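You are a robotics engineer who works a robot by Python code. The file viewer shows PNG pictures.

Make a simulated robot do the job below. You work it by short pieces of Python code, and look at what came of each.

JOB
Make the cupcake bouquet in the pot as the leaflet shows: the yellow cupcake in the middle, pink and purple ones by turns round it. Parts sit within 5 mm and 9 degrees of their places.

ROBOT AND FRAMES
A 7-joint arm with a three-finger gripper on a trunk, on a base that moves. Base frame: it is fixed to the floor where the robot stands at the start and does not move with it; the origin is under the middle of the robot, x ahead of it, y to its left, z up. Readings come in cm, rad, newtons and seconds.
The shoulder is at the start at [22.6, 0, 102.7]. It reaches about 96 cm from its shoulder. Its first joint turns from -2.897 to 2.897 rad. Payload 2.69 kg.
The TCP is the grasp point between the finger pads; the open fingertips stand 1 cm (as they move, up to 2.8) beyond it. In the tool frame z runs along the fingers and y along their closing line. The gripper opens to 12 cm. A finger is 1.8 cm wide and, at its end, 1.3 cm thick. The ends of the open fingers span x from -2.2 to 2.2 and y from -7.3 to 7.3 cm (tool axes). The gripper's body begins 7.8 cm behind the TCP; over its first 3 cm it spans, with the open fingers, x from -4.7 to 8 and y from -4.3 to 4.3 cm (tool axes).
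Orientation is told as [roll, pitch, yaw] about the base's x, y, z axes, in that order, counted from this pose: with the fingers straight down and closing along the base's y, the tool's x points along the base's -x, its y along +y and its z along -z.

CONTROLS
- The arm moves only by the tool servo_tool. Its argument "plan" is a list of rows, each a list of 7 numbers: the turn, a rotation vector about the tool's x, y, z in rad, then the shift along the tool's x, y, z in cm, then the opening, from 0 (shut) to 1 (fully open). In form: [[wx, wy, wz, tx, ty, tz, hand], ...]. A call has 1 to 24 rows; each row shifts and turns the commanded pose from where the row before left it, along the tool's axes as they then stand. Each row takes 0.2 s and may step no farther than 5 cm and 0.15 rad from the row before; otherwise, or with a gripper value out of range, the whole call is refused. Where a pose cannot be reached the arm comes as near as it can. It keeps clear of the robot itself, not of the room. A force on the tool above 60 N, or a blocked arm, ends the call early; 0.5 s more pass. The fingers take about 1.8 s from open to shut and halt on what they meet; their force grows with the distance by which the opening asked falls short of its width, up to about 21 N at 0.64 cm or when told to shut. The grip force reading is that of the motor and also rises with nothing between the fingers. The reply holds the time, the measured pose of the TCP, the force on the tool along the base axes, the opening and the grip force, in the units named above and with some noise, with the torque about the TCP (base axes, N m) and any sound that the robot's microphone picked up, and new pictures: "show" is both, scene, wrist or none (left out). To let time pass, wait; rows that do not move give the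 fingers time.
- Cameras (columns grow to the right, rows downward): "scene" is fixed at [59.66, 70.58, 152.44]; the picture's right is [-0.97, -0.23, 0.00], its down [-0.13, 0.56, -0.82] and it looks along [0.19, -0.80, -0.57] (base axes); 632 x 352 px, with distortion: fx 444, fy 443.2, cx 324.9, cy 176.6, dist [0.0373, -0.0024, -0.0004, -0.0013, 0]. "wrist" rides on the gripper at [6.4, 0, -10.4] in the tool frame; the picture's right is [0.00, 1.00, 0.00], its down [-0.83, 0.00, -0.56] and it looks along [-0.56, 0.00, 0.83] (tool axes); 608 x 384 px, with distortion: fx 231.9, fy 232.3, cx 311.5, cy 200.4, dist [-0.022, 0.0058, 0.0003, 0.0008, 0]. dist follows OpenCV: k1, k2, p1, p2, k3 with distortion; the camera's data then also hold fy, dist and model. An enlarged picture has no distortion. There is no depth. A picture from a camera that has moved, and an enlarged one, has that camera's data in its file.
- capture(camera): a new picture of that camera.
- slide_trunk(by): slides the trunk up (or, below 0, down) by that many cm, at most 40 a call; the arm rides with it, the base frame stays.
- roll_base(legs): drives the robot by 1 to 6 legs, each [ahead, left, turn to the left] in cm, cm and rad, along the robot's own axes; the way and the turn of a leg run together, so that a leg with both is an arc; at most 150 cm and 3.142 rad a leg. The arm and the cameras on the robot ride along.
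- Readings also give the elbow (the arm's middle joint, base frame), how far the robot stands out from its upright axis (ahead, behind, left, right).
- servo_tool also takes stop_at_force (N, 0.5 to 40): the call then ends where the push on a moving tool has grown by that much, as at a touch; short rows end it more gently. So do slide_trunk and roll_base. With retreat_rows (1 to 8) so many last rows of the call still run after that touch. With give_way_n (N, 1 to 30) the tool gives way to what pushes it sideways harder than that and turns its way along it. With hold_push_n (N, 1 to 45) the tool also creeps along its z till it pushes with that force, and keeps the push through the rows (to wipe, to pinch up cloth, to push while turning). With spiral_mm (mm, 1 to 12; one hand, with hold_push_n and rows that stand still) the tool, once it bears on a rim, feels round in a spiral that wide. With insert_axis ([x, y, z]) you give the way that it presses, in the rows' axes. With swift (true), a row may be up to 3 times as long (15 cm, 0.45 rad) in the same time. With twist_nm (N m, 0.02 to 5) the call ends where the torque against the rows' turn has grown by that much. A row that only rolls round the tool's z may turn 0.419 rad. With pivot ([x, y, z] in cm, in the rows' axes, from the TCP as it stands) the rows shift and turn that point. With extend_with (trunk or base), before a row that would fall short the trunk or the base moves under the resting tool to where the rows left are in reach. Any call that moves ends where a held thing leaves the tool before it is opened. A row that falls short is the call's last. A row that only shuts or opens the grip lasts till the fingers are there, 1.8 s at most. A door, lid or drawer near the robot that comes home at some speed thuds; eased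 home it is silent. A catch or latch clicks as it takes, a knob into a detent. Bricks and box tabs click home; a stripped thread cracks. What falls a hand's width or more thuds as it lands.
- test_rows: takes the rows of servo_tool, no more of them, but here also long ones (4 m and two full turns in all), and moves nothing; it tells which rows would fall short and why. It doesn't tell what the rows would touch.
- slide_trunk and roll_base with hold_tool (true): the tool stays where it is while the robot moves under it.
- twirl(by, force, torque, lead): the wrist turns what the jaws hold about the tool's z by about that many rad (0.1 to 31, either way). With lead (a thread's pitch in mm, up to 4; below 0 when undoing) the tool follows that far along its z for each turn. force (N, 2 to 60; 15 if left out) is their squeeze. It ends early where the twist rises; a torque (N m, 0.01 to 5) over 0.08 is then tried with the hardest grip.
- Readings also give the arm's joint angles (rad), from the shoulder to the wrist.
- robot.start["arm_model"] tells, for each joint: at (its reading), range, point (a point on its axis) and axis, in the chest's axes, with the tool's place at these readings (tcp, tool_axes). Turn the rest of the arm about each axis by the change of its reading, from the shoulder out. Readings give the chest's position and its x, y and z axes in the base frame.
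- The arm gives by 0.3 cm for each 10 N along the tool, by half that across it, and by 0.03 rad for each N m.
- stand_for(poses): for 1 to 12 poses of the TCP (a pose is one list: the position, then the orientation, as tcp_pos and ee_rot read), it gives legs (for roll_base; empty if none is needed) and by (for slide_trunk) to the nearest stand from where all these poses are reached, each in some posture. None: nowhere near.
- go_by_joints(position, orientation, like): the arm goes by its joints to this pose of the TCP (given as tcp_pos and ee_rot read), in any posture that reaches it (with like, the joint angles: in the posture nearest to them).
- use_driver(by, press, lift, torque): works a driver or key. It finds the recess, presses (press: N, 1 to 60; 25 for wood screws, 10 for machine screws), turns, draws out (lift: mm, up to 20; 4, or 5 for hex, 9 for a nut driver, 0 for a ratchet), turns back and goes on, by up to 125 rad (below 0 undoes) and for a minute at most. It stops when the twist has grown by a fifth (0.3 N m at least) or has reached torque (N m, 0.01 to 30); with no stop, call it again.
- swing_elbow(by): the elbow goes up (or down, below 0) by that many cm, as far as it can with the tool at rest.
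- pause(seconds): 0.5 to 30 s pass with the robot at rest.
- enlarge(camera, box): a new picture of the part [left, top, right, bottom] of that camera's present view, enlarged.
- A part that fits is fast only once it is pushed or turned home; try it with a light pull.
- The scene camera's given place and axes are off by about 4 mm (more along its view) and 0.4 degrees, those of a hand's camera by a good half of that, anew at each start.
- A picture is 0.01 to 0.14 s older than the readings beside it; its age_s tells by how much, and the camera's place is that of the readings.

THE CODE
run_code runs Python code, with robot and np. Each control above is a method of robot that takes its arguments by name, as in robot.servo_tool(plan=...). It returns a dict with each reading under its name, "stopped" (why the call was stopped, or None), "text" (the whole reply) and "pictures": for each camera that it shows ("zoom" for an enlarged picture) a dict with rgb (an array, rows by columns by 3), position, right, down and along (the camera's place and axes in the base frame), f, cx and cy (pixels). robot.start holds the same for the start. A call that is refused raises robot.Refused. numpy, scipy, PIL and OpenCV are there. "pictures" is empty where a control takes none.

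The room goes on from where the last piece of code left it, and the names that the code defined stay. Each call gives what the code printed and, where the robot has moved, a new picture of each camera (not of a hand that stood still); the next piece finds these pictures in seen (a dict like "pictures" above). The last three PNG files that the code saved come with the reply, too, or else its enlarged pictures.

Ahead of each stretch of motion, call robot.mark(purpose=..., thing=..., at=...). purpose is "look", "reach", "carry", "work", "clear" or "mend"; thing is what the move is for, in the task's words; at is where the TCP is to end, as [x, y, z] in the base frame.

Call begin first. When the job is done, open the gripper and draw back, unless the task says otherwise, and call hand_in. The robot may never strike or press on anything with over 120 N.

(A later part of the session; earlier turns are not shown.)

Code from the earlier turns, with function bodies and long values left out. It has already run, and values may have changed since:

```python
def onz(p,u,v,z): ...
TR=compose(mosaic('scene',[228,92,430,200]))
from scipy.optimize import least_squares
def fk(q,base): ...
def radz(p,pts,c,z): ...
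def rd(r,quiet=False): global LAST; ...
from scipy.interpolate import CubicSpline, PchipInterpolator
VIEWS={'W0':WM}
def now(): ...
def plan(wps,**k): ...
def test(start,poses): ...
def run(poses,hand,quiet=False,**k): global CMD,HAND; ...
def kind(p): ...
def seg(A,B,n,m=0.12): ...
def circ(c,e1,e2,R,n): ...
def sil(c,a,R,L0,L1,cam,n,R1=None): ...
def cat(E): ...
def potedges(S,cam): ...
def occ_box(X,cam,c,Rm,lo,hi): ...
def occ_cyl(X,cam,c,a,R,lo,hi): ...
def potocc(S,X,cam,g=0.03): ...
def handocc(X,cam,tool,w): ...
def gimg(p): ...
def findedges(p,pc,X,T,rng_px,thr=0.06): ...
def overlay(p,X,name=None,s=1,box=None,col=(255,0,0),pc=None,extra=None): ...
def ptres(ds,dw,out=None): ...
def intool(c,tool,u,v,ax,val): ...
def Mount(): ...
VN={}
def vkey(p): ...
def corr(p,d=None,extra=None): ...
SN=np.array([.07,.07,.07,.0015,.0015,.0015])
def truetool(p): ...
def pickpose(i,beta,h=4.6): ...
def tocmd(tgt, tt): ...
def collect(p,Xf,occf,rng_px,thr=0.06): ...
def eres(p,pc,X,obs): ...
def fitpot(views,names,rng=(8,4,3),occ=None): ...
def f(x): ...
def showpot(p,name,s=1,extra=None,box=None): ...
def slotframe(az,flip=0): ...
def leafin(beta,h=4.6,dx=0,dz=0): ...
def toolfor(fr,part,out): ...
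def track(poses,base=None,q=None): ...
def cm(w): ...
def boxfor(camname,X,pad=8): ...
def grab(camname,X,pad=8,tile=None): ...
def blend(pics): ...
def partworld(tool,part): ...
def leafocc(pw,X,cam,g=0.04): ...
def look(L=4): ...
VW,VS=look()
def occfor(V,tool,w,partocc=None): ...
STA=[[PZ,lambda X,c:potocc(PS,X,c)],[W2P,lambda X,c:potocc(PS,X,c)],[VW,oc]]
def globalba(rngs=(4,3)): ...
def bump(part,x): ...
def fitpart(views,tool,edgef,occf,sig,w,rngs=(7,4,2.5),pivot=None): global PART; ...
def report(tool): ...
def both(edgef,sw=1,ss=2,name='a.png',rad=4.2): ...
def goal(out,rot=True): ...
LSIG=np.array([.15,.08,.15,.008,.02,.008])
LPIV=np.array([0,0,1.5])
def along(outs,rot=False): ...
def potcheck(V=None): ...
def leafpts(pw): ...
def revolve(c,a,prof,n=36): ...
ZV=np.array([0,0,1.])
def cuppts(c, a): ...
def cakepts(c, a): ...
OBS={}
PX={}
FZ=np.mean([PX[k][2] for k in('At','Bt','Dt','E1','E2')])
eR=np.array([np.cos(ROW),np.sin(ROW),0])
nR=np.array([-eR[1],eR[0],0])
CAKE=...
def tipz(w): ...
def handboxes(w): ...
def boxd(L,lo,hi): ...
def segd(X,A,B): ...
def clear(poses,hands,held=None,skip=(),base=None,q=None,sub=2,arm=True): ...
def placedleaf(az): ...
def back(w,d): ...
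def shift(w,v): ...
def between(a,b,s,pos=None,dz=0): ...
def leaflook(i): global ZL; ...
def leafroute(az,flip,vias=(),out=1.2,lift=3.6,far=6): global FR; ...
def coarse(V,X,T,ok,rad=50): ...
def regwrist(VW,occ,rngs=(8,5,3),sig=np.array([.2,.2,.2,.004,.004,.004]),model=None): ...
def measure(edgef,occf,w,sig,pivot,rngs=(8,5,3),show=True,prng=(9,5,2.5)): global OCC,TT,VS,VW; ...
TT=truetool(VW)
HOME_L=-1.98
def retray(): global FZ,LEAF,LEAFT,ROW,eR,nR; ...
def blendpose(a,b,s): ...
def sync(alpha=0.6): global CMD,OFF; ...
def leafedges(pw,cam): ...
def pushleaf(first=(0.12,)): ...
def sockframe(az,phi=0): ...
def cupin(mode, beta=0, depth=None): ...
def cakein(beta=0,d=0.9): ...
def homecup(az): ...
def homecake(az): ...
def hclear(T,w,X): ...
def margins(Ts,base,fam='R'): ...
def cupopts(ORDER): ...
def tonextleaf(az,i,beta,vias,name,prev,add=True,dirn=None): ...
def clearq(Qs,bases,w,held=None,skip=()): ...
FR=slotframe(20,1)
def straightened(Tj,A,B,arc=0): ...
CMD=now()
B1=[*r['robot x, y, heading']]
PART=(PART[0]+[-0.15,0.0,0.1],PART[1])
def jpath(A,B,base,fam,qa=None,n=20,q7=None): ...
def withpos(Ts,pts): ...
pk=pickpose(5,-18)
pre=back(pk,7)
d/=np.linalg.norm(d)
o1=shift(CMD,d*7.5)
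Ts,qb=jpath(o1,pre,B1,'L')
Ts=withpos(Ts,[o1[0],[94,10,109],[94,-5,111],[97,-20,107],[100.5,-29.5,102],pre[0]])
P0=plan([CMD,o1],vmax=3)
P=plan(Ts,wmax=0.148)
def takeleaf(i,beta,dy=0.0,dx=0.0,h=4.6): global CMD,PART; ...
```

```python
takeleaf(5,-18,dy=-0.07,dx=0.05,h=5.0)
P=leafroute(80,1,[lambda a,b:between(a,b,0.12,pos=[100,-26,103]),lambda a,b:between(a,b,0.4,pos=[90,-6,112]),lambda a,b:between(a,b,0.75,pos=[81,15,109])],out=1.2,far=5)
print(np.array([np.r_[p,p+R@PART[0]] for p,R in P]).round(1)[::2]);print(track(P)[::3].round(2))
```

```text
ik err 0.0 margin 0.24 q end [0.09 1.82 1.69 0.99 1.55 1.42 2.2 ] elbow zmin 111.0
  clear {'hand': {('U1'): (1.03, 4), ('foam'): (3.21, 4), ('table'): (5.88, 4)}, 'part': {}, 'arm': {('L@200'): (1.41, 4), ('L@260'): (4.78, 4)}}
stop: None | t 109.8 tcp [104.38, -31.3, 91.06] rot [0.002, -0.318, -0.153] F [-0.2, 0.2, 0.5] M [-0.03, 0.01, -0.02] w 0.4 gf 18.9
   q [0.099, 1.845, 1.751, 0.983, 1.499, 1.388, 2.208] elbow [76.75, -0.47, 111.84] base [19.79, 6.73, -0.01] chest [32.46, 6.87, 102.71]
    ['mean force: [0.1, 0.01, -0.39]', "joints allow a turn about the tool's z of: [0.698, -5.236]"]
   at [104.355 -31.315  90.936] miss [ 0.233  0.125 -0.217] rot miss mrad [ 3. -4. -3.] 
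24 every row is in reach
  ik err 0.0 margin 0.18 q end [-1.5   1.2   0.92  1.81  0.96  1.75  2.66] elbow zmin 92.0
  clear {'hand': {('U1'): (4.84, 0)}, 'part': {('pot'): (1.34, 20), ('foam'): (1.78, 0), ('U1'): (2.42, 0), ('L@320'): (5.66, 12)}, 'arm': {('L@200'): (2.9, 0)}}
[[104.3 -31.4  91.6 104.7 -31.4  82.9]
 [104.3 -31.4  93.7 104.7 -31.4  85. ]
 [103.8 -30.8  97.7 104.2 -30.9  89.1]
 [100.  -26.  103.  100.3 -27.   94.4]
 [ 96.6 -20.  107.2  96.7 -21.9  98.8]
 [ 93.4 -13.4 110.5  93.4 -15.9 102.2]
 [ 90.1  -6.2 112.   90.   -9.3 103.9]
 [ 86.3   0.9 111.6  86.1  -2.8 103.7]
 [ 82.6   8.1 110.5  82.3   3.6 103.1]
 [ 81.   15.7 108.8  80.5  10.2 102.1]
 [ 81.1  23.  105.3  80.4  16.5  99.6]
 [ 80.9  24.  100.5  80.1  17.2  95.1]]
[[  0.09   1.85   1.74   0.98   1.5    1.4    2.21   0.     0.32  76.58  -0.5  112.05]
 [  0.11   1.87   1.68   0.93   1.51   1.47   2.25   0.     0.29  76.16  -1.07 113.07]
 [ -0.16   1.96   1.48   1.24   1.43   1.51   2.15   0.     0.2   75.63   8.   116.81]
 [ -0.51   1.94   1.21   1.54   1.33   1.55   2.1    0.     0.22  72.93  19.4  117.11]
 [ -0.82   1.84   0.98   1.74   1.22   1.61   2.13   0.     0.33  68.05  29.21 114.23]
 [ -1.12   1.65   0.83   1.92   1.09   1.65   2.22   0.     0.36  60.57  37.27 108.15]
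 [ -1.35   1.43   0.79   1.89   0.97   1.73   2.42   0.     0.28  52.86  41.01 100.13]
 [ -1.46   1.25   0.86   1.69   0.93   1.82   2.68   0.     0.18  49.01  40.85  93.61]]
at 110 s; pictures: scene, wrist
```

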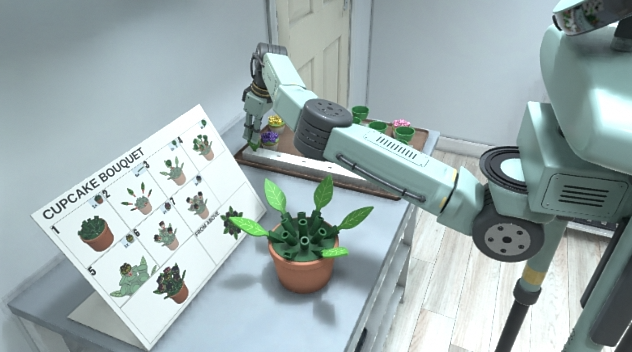

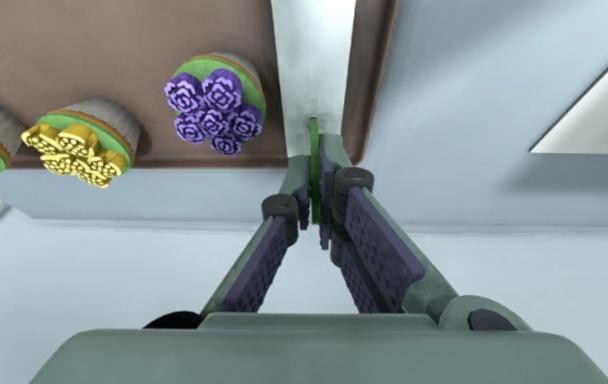

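```python
VIEWS['W4']=grab('wrist',np.vstack([OBS['U1'],OBS['Y']]))
robot.mark(purpose='carry',thing='sixth leaf to its slot in the pot',at=list(map(float,P[-1][0])))
r=run(P,0)
measure(leafedges,leafocc,0.42,LSIG*1.3,LPIV,prng=(8,5,2.5))
```

```text
stop: None | t 115.0 tcp [80.51, 22.72, 99.89] rot [-0.931, -0.19, 0.08] F [-0.4, 0.7, 0.0] M [-0.01, 0.05, 0.02] w 0.4 gf 19.4
   q [-1.461, 1.14, 0.855, 1.826, 1.002, 1.803, 2.611] elbow [49.14, 39.92, 90.14] base [19.79, 6.73, -0.01] chest [32.34, 6.89, 103.02]
    ["joints allow a turn about the tool's z of: [0.524, -4.014]"]
   at [ 80.572  22.692 100.028] miss [-0.102 -0.131  0.251] rot miss mrad [ 1. -0.  1.] 
wrist reg shift [-10   0] q 0.218 n 451 med 0.39 e [ 0.125  0.006 -0.081] [-1.4  2.2 -1.5]
part fit n [27, 0] med 0.43 dx [-0.048 -0.018  0.22 ] mrad [ 4. -3. -2.]
tip in socket frame [ 0.03  -0.173  1.113] tilt mrad [-3. -6.  4.]
true [80.548 22.844 99.95 ] cmd-true [ 0.126 -0.021 -0.173]
at 115 s; pictures: scene, wrist, a.png
```

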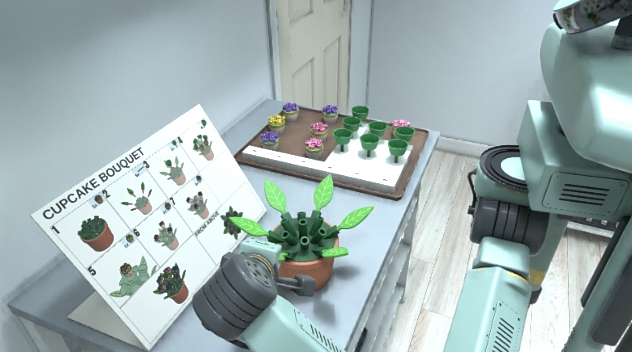

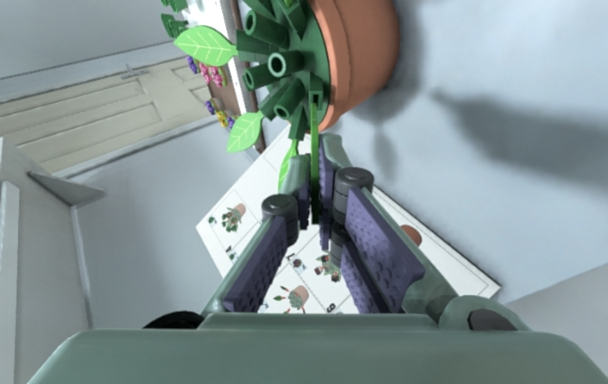

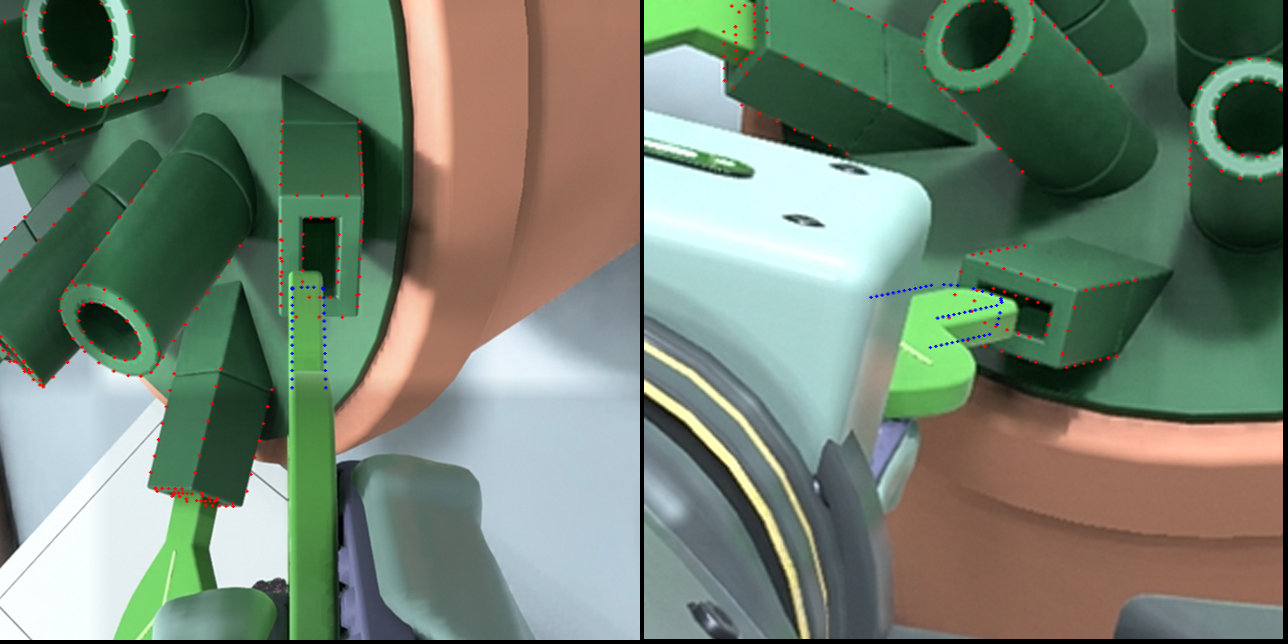

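```python
def handocc(X,cam,tool,w):
    p,R=tool;o=occ_box(X,cam,p,R,[-3.3,-3.9,-14],[3.3,3.9,-7.7])
    for lo,hi in handboxes(w)[:8]: o|=occ_box(X,cam,p,R,np.array(lo)-.12,np.array(hi)+.12)
    return o
PART=(PART[0]+[0.23,-0.02,-0.1],PART[1])
fitpart([VW,VS],TT,leafedges,leafocc,LSIG,0.42,rngs=(6,4,2.5),pivot=LPIV);report(TT);both(leafedges)
```

```text
part fit n [31, 16] med 0.45 dx [-0.003 -0.004 -0.166] mrad [ 2.  3. -1.]
tip in socket frame [-0.289 -0.217  1.295] tilt mrad [-5. -3.  3.]
at 115 s; pictures: a.png
```

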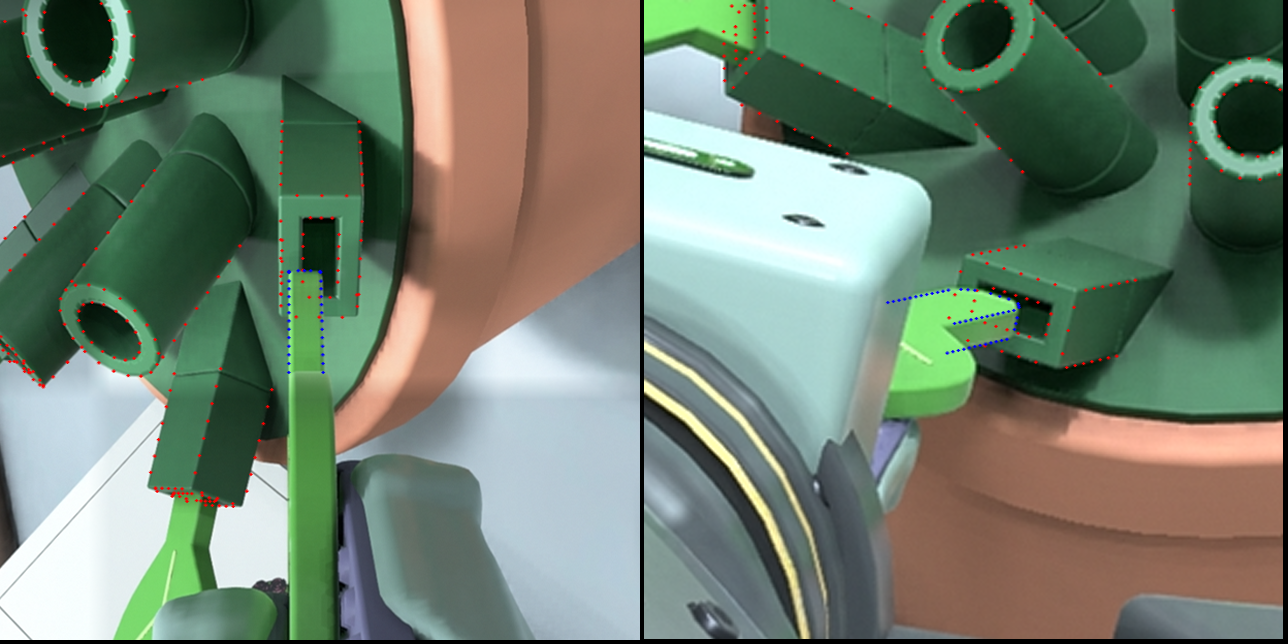

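```python
robot.mark(purpose='work',thing='push the sixth leaf into its slot',at=list(map(float,toolfor(FR,PART,HOME_L)[0])))
r=run(along([0.9,0.55,0.35]),0)
measure(leafedges,leafocc,0.42,LSIG*0.5,LPIV,prng=(4,2.5))
```

```text
stop: None | t 116.1 tcp [80.64, 21.98, 99.2] rot [-0.931, -0.19, 0.08] F [0.3, 0.5, -0.1] M [-0.01, -0.03, 0.0] w 0.4 gf 18.7
   q [-1.461, 1.121, 0.867, 1.848, 1.016, 1.792, 2.606] elbow [48.93, 39.6, 89.27] base [19.79, 6.73, -0.01] chest [32.33, 6.89, 103.02]
    ["joints allow a turn about the tool's z of: [0.524, -4.014]"]
   at [80.588 22.028 99.141] miss [-0.267 -0.141  0.116] rot miss mrad [2. 1. 4.] 
wrist reg shift [-1 -6] q 0.228 n 443 med 0.37 e [ 0.031  0.1   -0.05 ] [-0.3 -0.4 -0.5]
part fit n [31, 15] med 0.31 dx [-0.003  0.005 -0.041] mrad [1. 1. 0.]
tip in socket frame [-0.102 -0.04   0.323] tilt mrad [-6. -2.  3.]
true [80.63  22.128 99.19 ] cmd-true [ 0.225  0.042 -0.165]
at 116 s; pictures: scene, wrist, a.png
```

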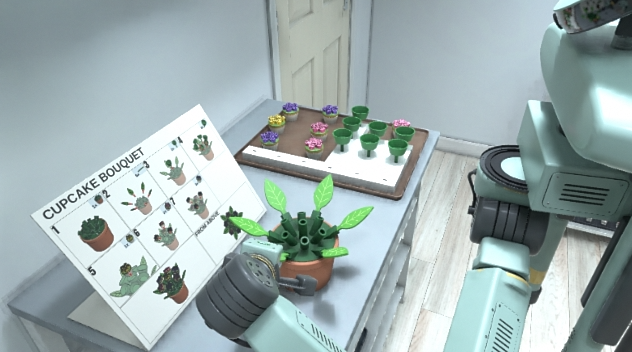

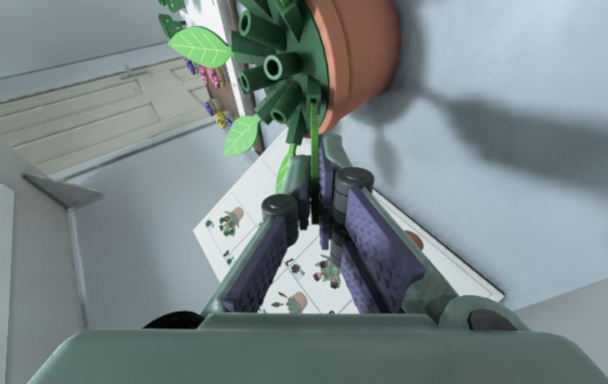

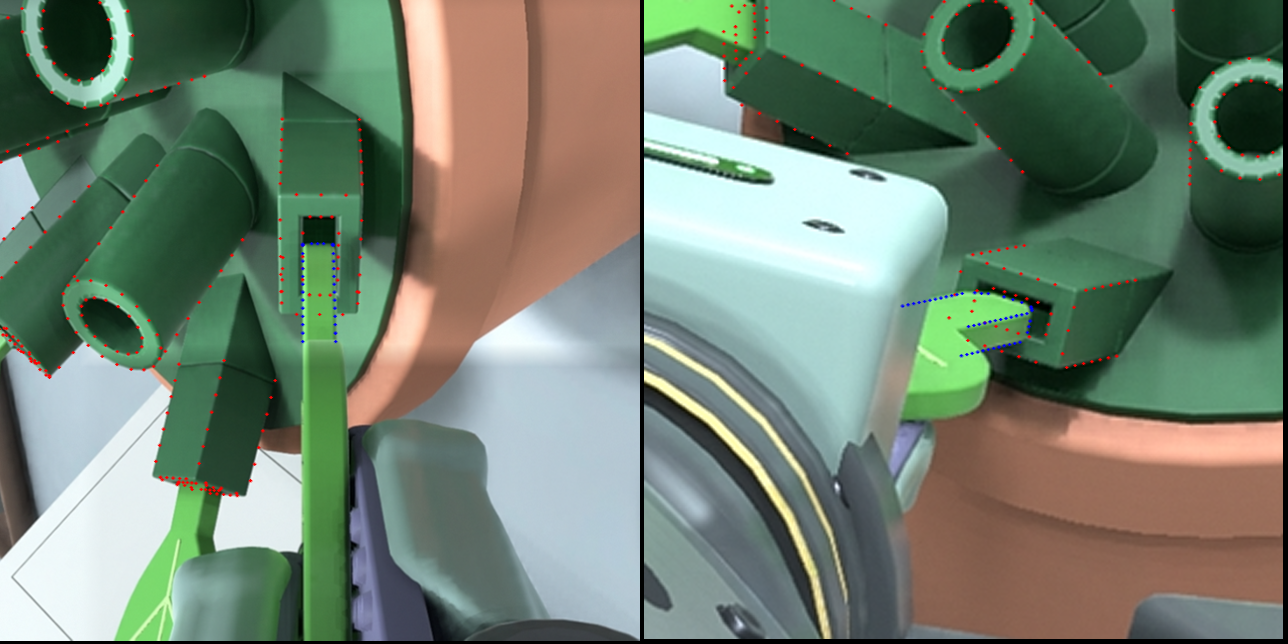

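```python
pushleaf((0.24,0.12))
STA.append([VW,OCC])
retray()
def rimedges(c,Ro=2.81,Ri=2.56,a=ZV,n=40):
    e1=np.cross([0.01,1,0],a);e1/=np.linalg.norm(e1);e2=np.cross(a,e1);return cat([circ(c,e1,e2,Ro,n),circ(c,e1,e2,Ri,n)])
def cupmodel(c,cam,S,a=ZV):
    e1=np.cross([0.01,1,0],a);e1/=np.linalg.norm(e1);e2=np.cross(a,e1)
    return cat([rimedges(c,S['Ro'],S['Ri'],a),circ(c-a*S['H'],e1,e2,S['Rb'],30)]+sil(c,a,S['Ro']-0.03,0.1,S['H'],cam,8,S['Rb'])+sil(c,a,S['Rs'],S['H'],5.7,cam,10))
def occ_cone(X,cam,c,a,S,g=0.05):
    o=np.zeros(len(X),bool);n=8
    for i in range(n):
        z0,z1=S['H']*i/n,S['H']*(i+1)/n;R=S['Ro']+(S['Rb']-S['Ro'])*((i+1)/n if g>0 else i/n)-g
        o|=occ_cyl(X,cam,c,a,R,-z1+(g if i==n-1 else 0),-z0-(g if i==0 else 0))
    return o
CS=dict(Ro=2.81,Ri=2.56,H=2.5,Rb=2.08,Rs=0.46)
cT=corr(TR);CUP=[onz(cT,*p,FZ+5.8) for p in [(1024,315),(853,281),(689,249),(1066,234),(903,204),(745,174),(796,107)]]
TR2=grab('scene',np.vstack([OBS[k] for k in OBS if k[:3]=='cup' or k in CAKE]));W3=VIEWS['W3']
ims=[]
for V in(TR2,W3):
    cam_=corr(V)['position'];X=np.vstack([cupmodel(c,cam_,CS)[0] for c in CUP]);o=np.zeros(len(X),bool)
    for c in CUP:o|=occ_cone(X,cam_,c,ZV,CS)
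    overlay(V,X[~o],'b.png' if V is TR2 else 'c.png',box=[0,0,V['rgb'].shape[1],V['rgb'].shape[0]])
```

```text
stop: stopped in row 15: the force on the tool changed by as much as was asked; the commanded pose now lies on the row's line, as far along as the tool got | t 119.5 tcp [80.43, 20.32, 97.67] rot [-0.934, -0.19, 0.081] F [-1.2, 0.2, 0.7] M [-0.04, 0.03, 0.0] w 0.4 gf 19.0
   q [-1.468, 1.077, 0.89, 1.908, 1.045, 1.768, 2.588] elbow [48.67, 38.86, 88.08] base [19.79, 6.73, -0.01] chest [32.33, 6.89, 103.01]
    ["joints allow a turn about the tool's z of: [0.524, -4.363]", "stopped in row 15: the force on the tool changed by as much as was asked; the commanded pose now lies on the row's line, as far along as the tool got"]
   at [80.385 20.302 97.84 ] miss [-0.218  0.197  0.483] rot miss mrad [-1.  1.  2.] STOPPED stopped in row 15: the force on the tool changed by as much as was asked; the commanded pose now lies on the row's line, as far along as the tool got
F in socket frame [-1.217 -0.557  0.424]
wrist reg shift [-12  -3] q 0.222 n 425 med 0.4 e [ 0.122 -0.009  0.07 ] [-0.6  2.1  0.4]
part fit n [4, 0] med 0.92 dx [-0.003 -0.     0.001] mrad [ 0. -0. -0.]
tip in socket frame [ 0.018  0.04  -2.003] tilt mrad [-6. -1.  3.]
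true [80.446 20.348 97.696] cmd-true [-0.062 -0.046  0.144]
pot shift [-0.004 -0.012] deg -0.12 n 482
at 120 s; pictures: scene, wrist, a.png, b.png, c.png
```

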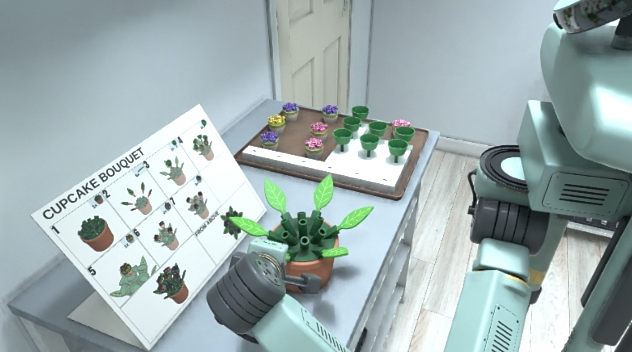

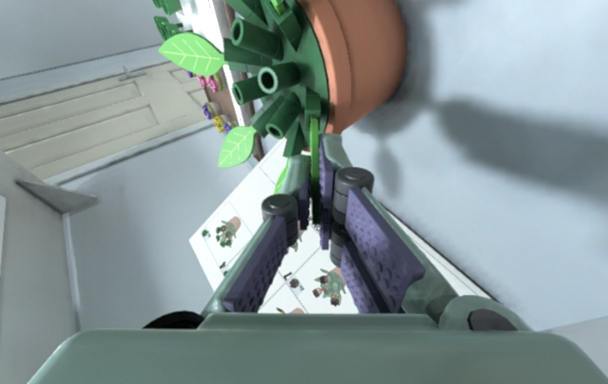

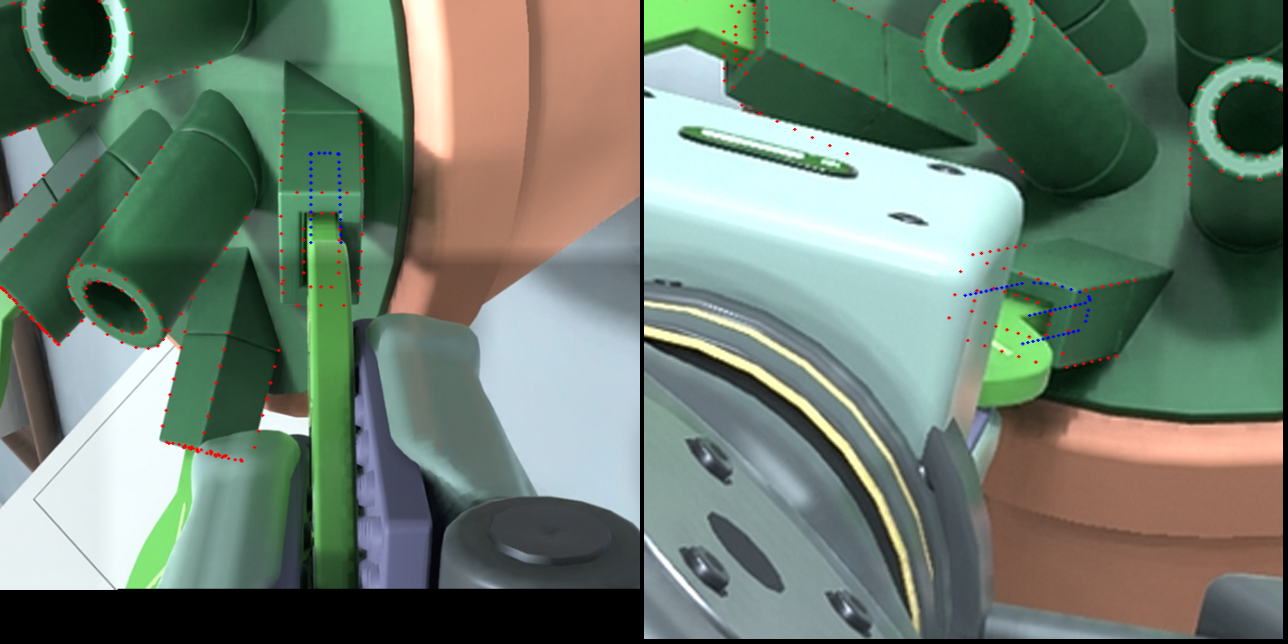

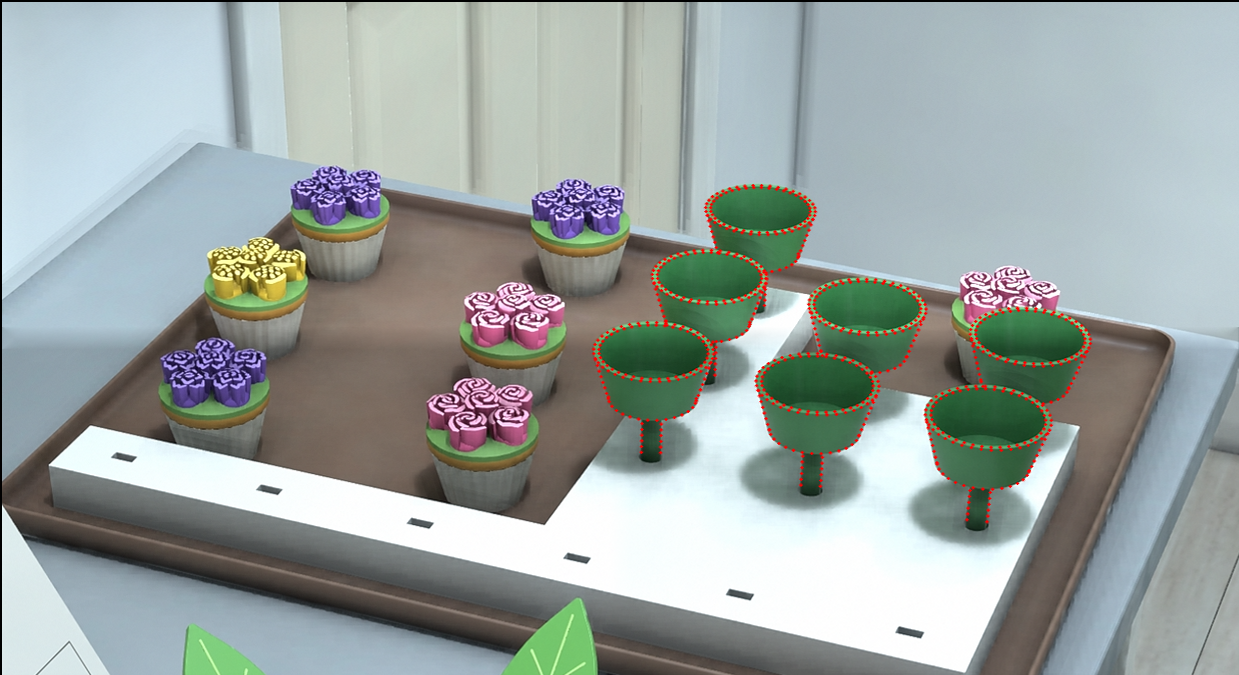

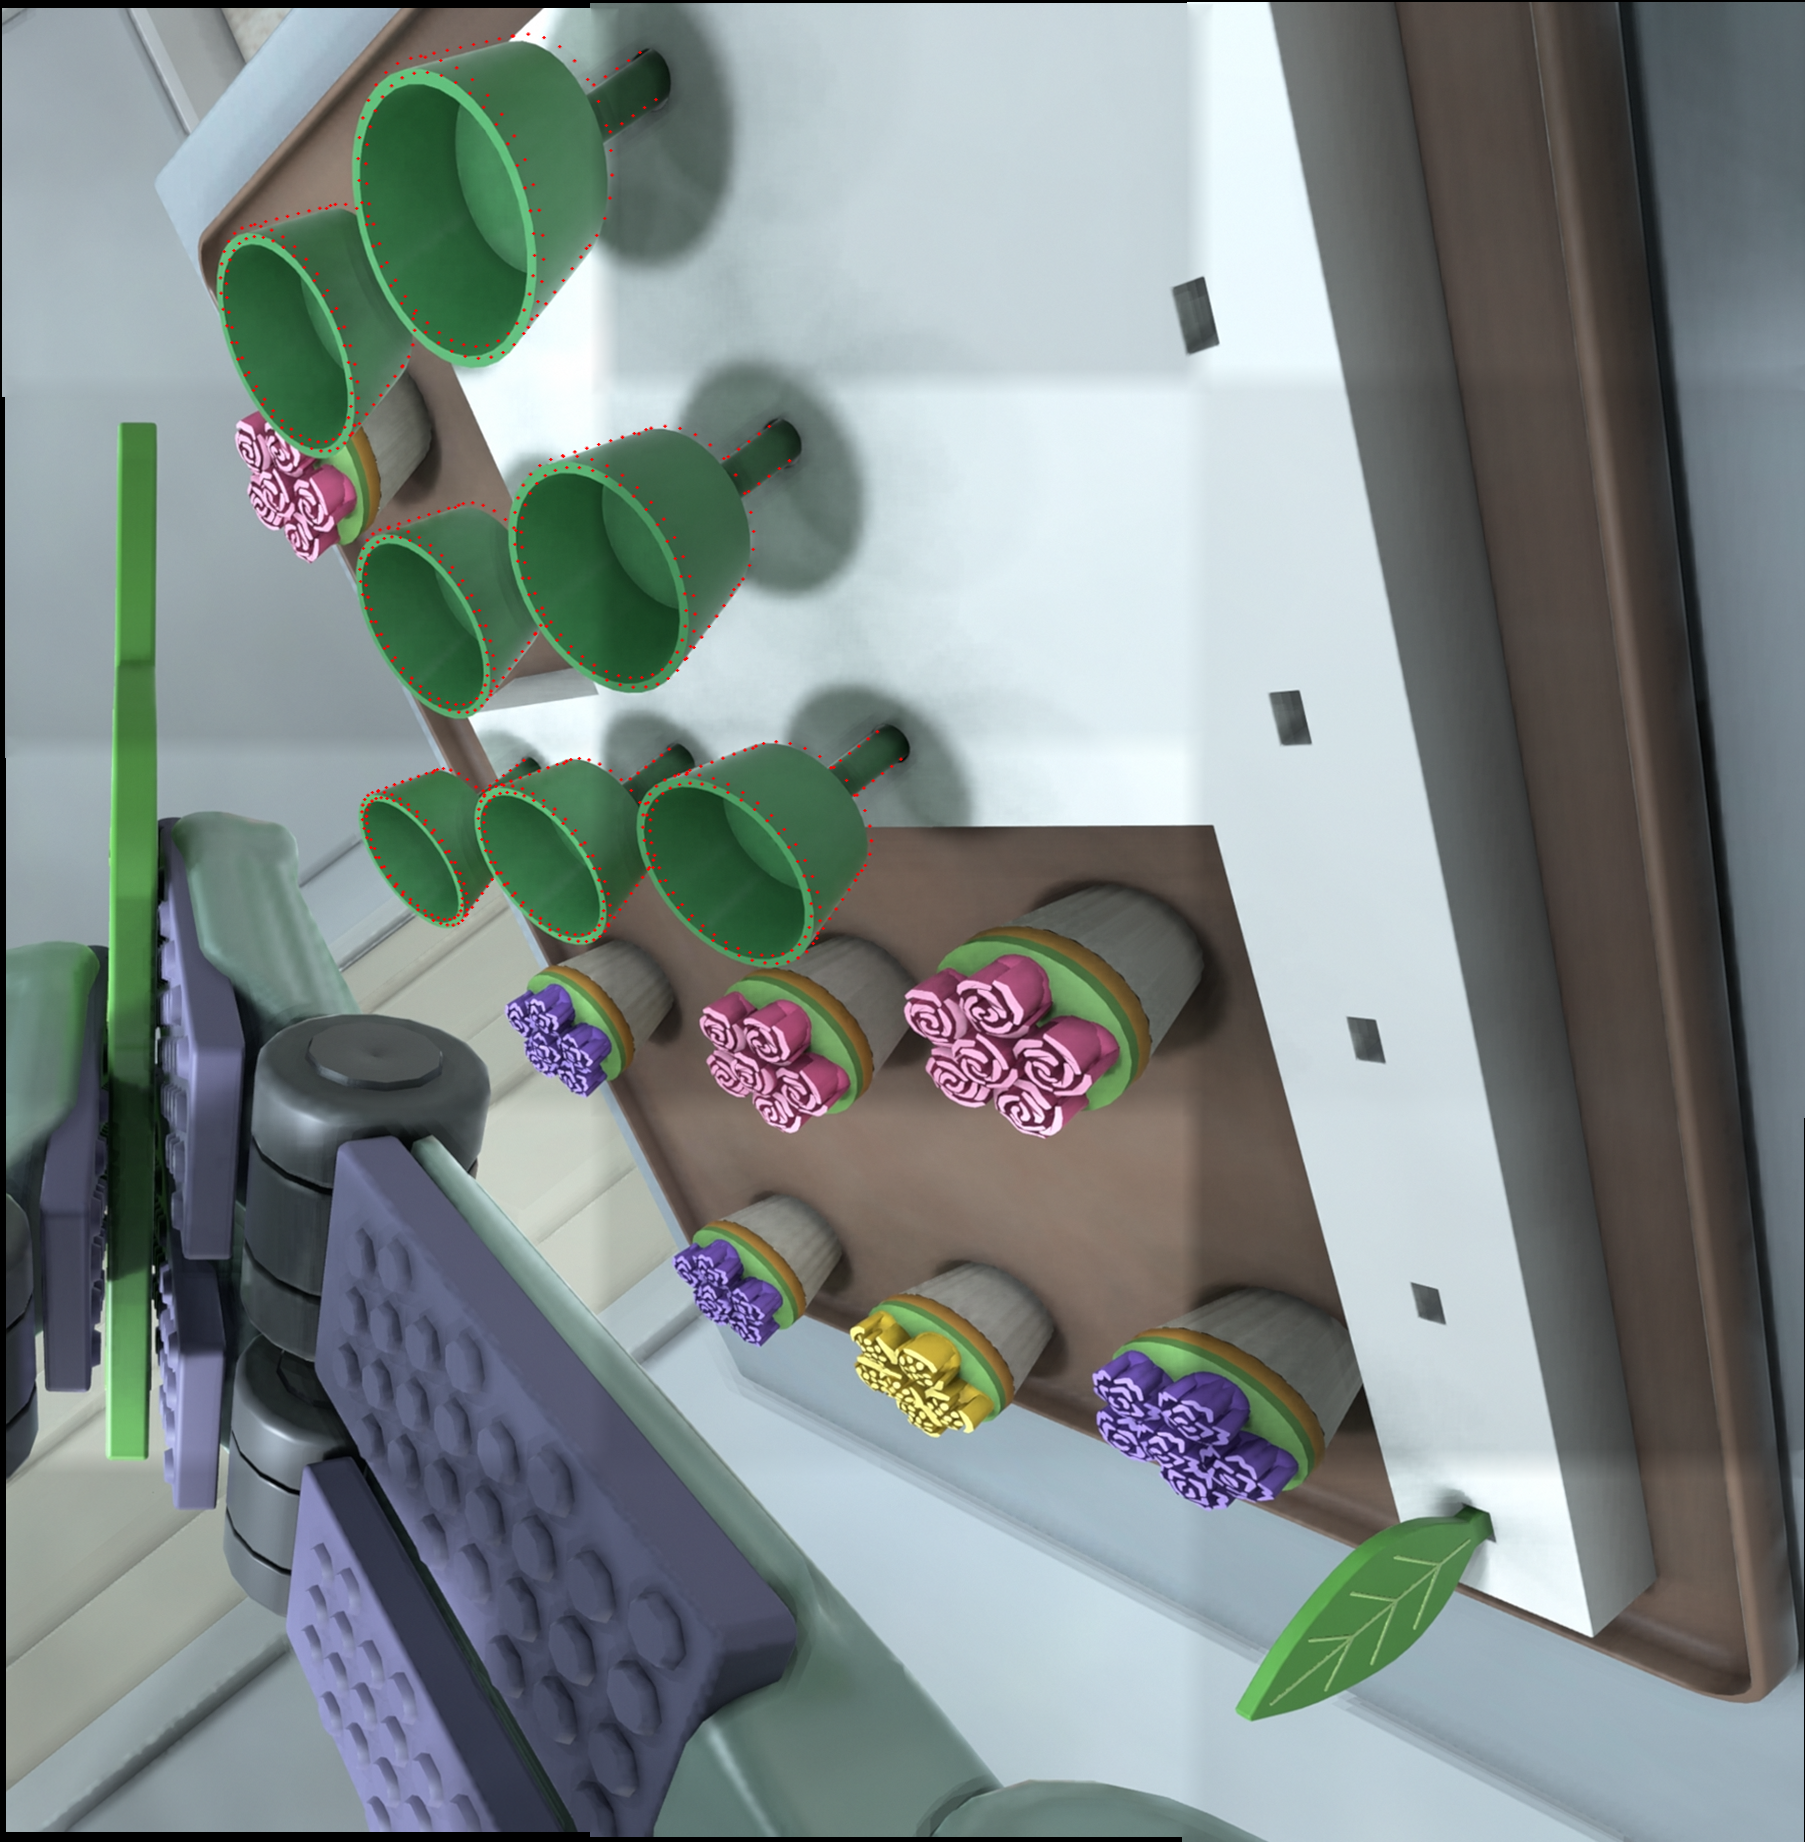

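```python
KS_=dict(R1=2.68,F=0.36,R2=2.5,D2=0.9,R3=1.85,H=3.8)
def cakemodel(c,cam,S,a=ZV):
    e1=np.cross([0.01,1,0],a);e1/=np.linalg.norm(e1);e2=np.cross(a,e1);E=[];vis=[]
    for R,dz,lim in((S['R1'],0,-0.35),(S['R1'],S['F'],0.15),(S['R2'],S['D2'],0.3),(S['R3'],S['H'],0.35)):
        X,T=circ(c-a*dz,e1,e2,R,40);v=cam-c;v=v-a*(v@a);v/=np.linalg.norm(v);E.append((X,T));vis+=list((X-c)@v/R>lim)
    E+=sil(c,a,S['R2'],S['D2'],S['H'],cam,10,S['R3']);vis+=[True]*20
    X,T=cat(E);return X,T,np.array(vis)
def occ_cake(X,cam,c,a,S,g=0.06):
    o=occ_cyl(X,cam,c,a,S['R1']-g,-S['F']+g,-g)|occ_cyl(X,cam,c,a,S['R1']-0.12 if g>0 else S['R1']-g,0.08,1.45)|occ_cyl(X,cam,c,a,S['R2']-g,-S['D2']+g,0)
    for i in range(4):
        z0=S['D2']+(S['H']-S['D2'])*i/4;z1=z0+(S['H']-S['D2'])/4;o|=occ_cyl(X,cam,c,a,S['R2']+(S['R3']-S['R2'])*((i+1)/4 if g>0 else i/4)-g,-z1+g,-z0)
    return o
for k,p in dict(Y=(257,286),K1=(482,432),K2=(513,333),K3=(1007,314),U1=(214,391),U2=(580,224),U3=(340,208)).items(): CAKE[k]=onz(corr(TR2),*p,86.2)
KN=list(CAKE);TV=[TR2,W3,VIEWS['W2'],VIEWS['W4']];TW=[1,0.39,4.2,0.4]
def trayocc(X,cam):
    o=np.zeros(len(X),bool)
    for c in CUP:
        if c is not None:o|=occ_cone(X,cam,c,ZV,CS)
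    for k in CAKE:o|=occ_cake(X,cam,CAKE[k],ZV,KS_)
    Rf=np.stack([eR,nR,ZV],1);o|=occ_box(X,cam,PX['At'],Rf,[0,-4,-2.5],[45,0,-.03])|occ_box(X,cam,PX['At'],Rf,[0,-22,-2.5],[21,0,-.03])|occ_box(X,cam,PX['At'],Rf,[16.3,-30,-2.5],[21,0,-.03])
    return o
def traymodel(cam,cups=None,cakes=None,cs=None,ks=None):
    E=[];vis=[]
    for c in (CUP if cups is None else cups):
        if c is None: continue
        E.append(cupmodel(c,cam,cs or CS));vis+=[True]*len(E[-1][0])
    for c in (CAKE.values() if cakes is None else cakes):
        X,T,v=cakemodel(c,cam,ks or KS_);E.append((X,T));vis+=list(v)
    X,T=cat(E);return X,T,np.array(vis)
ck=list(CS);kk=list(KS_);nv_=[vkey(W3),vkey(VIEWS['W4'])]
for rg in(9,6,4,2.5):
    obs=[]
    for V,w in zip(TV,TW):
        pc=corr(V);X,T,v=traymodel(pc['position']);uv,nv,ok=findedges(V,pc,X,T,rg if kind(V)=='w' else max(2,rg/2),0.1);ok&=v&~trayocc(X,pc['position'])
        if kind(V)=='w':ok&=~handocc(X,pc['position'],truetool(V),w)
        obs.append((uv,nv,ok))
    x0=np.r_[np.array(CUP)[:,:2].ravel(),CUP[0][2],np.array([CAKE[k][:2] for k in KN]).ravel(),CAKE['Y'][2],[CS[k] for k in ck],[KS_[k] for k in kk],np.concatenate([VN.get(k,np.zeros(6)) for k in nv_])]
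    def unpack(x):
        return [np.r_[x[2*i:2*i+2],x[14]] for i in range(7)],[np.r_[x[15+2*i:17+2*i],x[29]] for i in range(7)],dict(zip(ck,x[30:35])),dict(zip(kk,x[35:41]))
    def f(x):
        a,b,c_,d=unpack(x);o=[x[41:]/np.tile([.1,.1,.1,.002,.002,.002],2),(x-x0)[:41]*3]
        for i,k in enumerate(nv_):VN[k]=x[41+6*i:47+6*i]
        for V,ob in zip(TV,obs):
            pc=corr(V);r=eres(V,pc,traymodel(pc['position'],a,b,c_,d)[0],ob);fs=max(0.8,rg/4);o.append(np.sign(r)*np.sqrt(np.log1p((r/fs)**2))*fs)
        return np.concatenate(o)
    s=least_squares(f,x0,x_scale=np.r_[np.full(41,.05),np.tile(SN,2)],max_nfev=5);f(s.x);CUP,b,CS,KS_=unpack(s.x);CAKE=dict(zip(KN,b))
    print(rg,[int(o[2].sum()) for o in obs],np.median(np.abs(s.fun)).round(2))
print(np.array(CUP));print(CAKE);print({k:round(float(v),3) for k,v in {**CS,**{'k'+k:v for k,v in KS_.items()}}.items()});print(s.x[41:])
def showtray(V,name,box=None,s=1):
    c=corr(V)['position'];X,T,v=traymodel(c);overlay(V,X[v&~trayocc(X,c)],name,s,box=box or [0,0,V['rgb'].shape[1],V['rgb'].shape[0]])
showtray(W3,'a.png',[480,700,1400,1540]);showtray(TR2,'b.png',[130,140,730,540],2)
```

```text
9 [1333, 1140, 797, 109] 1.01
6 [1334, 1143, 792, 96] 0.6
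4 [1306, 1126, 784, 91] 0.49
2.5 [1301, 1079, 764, 78] 0.43
[[ 64.141 -34.961  90.496]
 [ 72.076 -36.182  90.496]
 [ 80.001 -37.358  90.496]
 [ 62.952 -42.877  90.496]
 [ 70.856 -44.057  90.496]
 [ 78.791 -45.288  90.496]
 [ 77.569 -53.134  90.496]]
{'Y': array([103.047, -47.055,  86.004]), 'K1': array([ 87.873, -35.558,  86.004]), 'K2': array([ 88.799, -45.482,  86.004]), 'K3': array([ 64.563, -52.931,  86.004]), 'U1': array([101.658, -36.187,  86.004]), 'U2': array([ 88.095, -57.953,  86.004]), 'U3': array([101.489, -56.831,  86.004])}
{'Ro': 2.82, 'Ri': 2.565, 'H': 2.529, 'Rb': 2.144, 'Rs': 0.473, 'kR1': 2.66, 'kF': 0.522, 'kR2': 2.633, 'kD2': 0.56, 'kR3': 1.836, 'kH': 3.753}
[ 0.024  0.058  0.134  0.001  0.001 -0.002 -0.177 -0.025  0.2   -0.002 -0.003 -0.   ]
at 120 s; pictures: a.png, b.png
```

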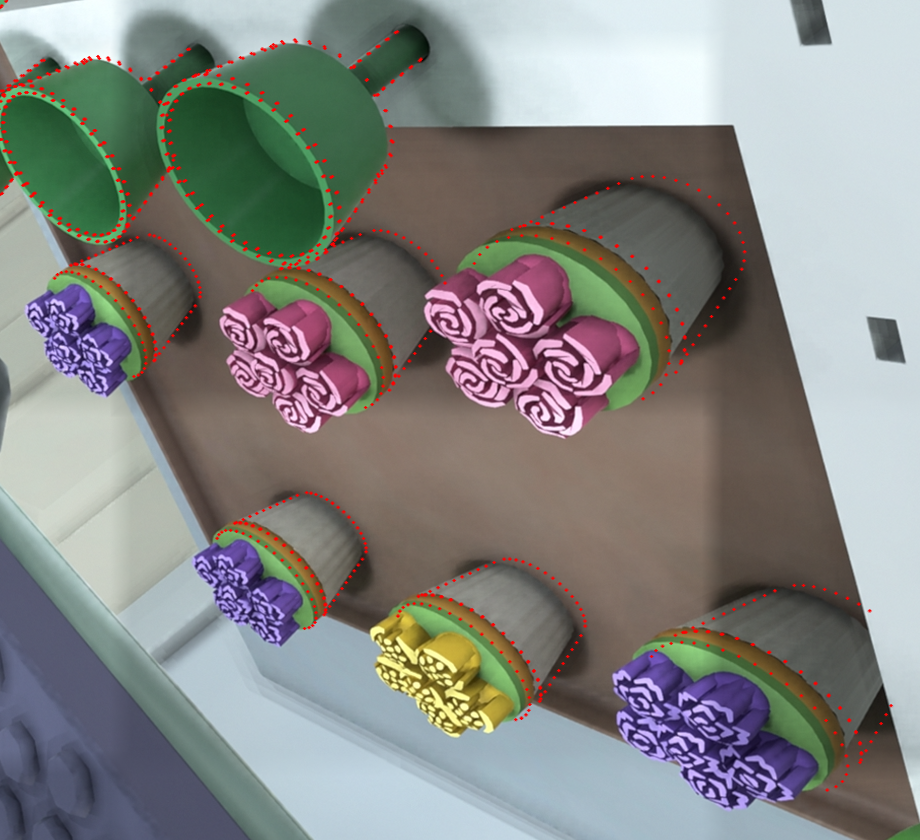

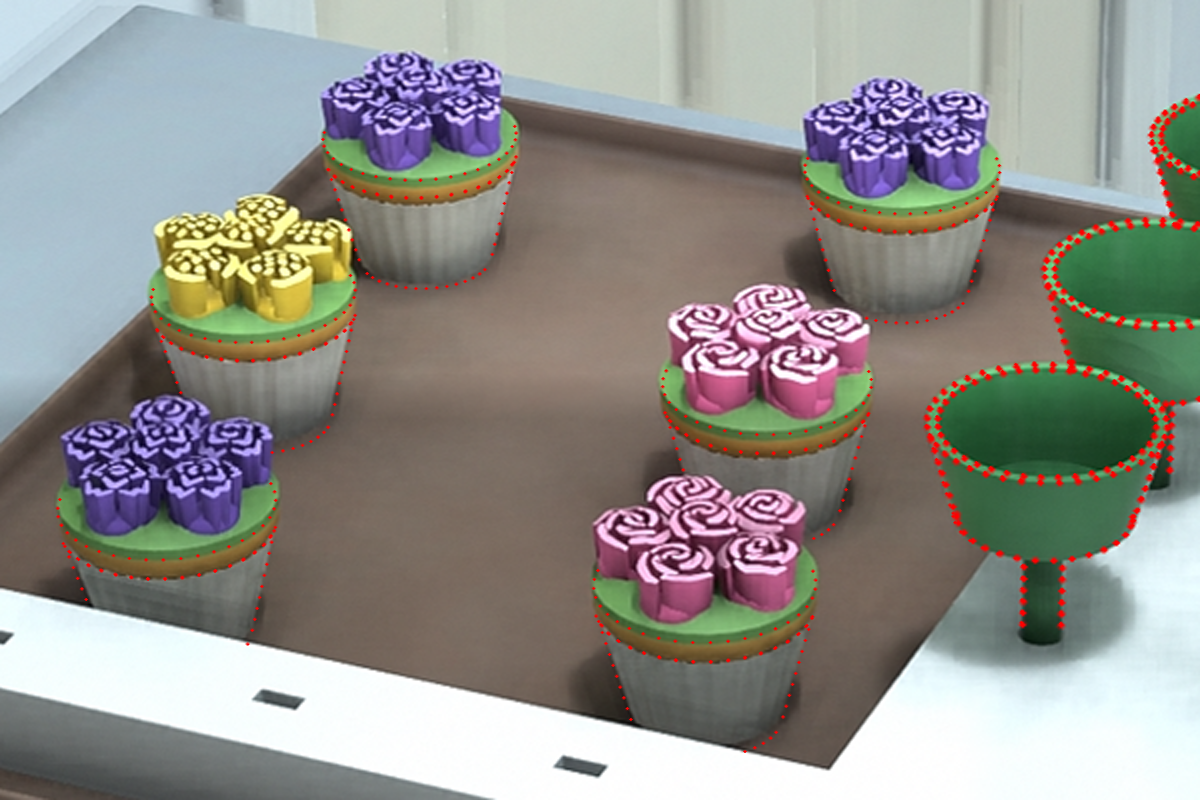

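```python
KS_=dict(R1=2.66,F=0.28,R2=2.5,D2=0.86,R3=1.8,H=3.85)
for k in KN: CAKE[k]=CAKE[k]+[0,0,0.3]
CAKE['K1']+=[-0.05,-0.25,0]
for rg in(5,4,3,2.5):
    obs=[]
    for V,w in zip(TV,TW):
        pc=corr(V);X,T,v=traymodel(pc['position'],[]);uv,nv,ok=findedges(V,pc,X,T,rg if kind(V)=='w' else 2,0.1);ok&=v&~trayocc(X,pc['position'])
        if kind(V)=='w':ok&=~handocc(X,pc['position'],truetool(V),w)
        obs.append((uv,nv,ok))
    x0=np.r_[np.array([CAKE[k][:2] for k in KN]).ravel(),CAKE['Y'][2],[KS_[k] for k in kk],VN[nv_[1]]]
    def f(x):
        b=[np.r_[x[2*i:2*i+2],x[14]] for i in range(7)];d=dict(zip(kk,x[15:21]));VN[nv_[1]]=x[21:];o=[x[21:]/[.1,.1,.1,.002,.002,.002],(x-x0)[:21]*3]
        for V,ob in zip(TV,obs):
            pc=corr(V);r=eres(V,pc,traymodel(pc['position'],[],b,None,d)[0],ob);fs=max(0.8,rg/4);o.append(np.sign(r)*np.sqrt(np.log1p((r/fs)**2))*fs)
        return np.concatenate(o)
    s=least_squares(f,x0,x_scale=np.r_[np.full(21,.05),SN],max_nfev=6);f(s.x);CAKE={k:np.r_[s.x[2*i:2*i+2],s.x[14]] for i,k in enumerate(KN)};KS_=dict(zip(kk,s.x[15:21]))
print(np.median(np.abs(s.fun)).round(2),CAKE,{k:round(float(v),3) for k,v in KS_.items()})
showtray(W3,'a.png',[480,800,1400,1540])
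c=corr(W3)
for n,pts in [('flower top',[(1057,1065),(997,1000)])]:
    pass
print('cup floor',[ (z,radz(c,[(460,130),(475,220),(520,268)],CUP[0][:2],z).round(2)) for z in(88.2,88.3,88.4)])
```

```text
0.54 {'Y': array([103.067, -47.049,  86.272]), 'K1': array([ 87.877, -35.855,  86.272]), 'K2': array([ 88.76 , -45.493,  86.272]), 'K3': array([ 64.589, -52.884,  86.272]), 'U1': array([101.609, -36.182,  86.272]), 'U2': array([ 88.085, -57.954,  86.272]), 'U3': array([101.481, -56.812,  86.272])} {'R1': 2.69, 'F': 0.247, 'R2': 2.563, 'D2': 0.853, 'R3': 1.809, 'H': 3.83}
cup floor [(88.2, array([2.12, 2.36, 2.26])), (88.3, array([2.01, 2.22, 2.17])), (88.4, array([1.9 , 2.08, 2.08]))]
at 120 s; pictures: a.png
```

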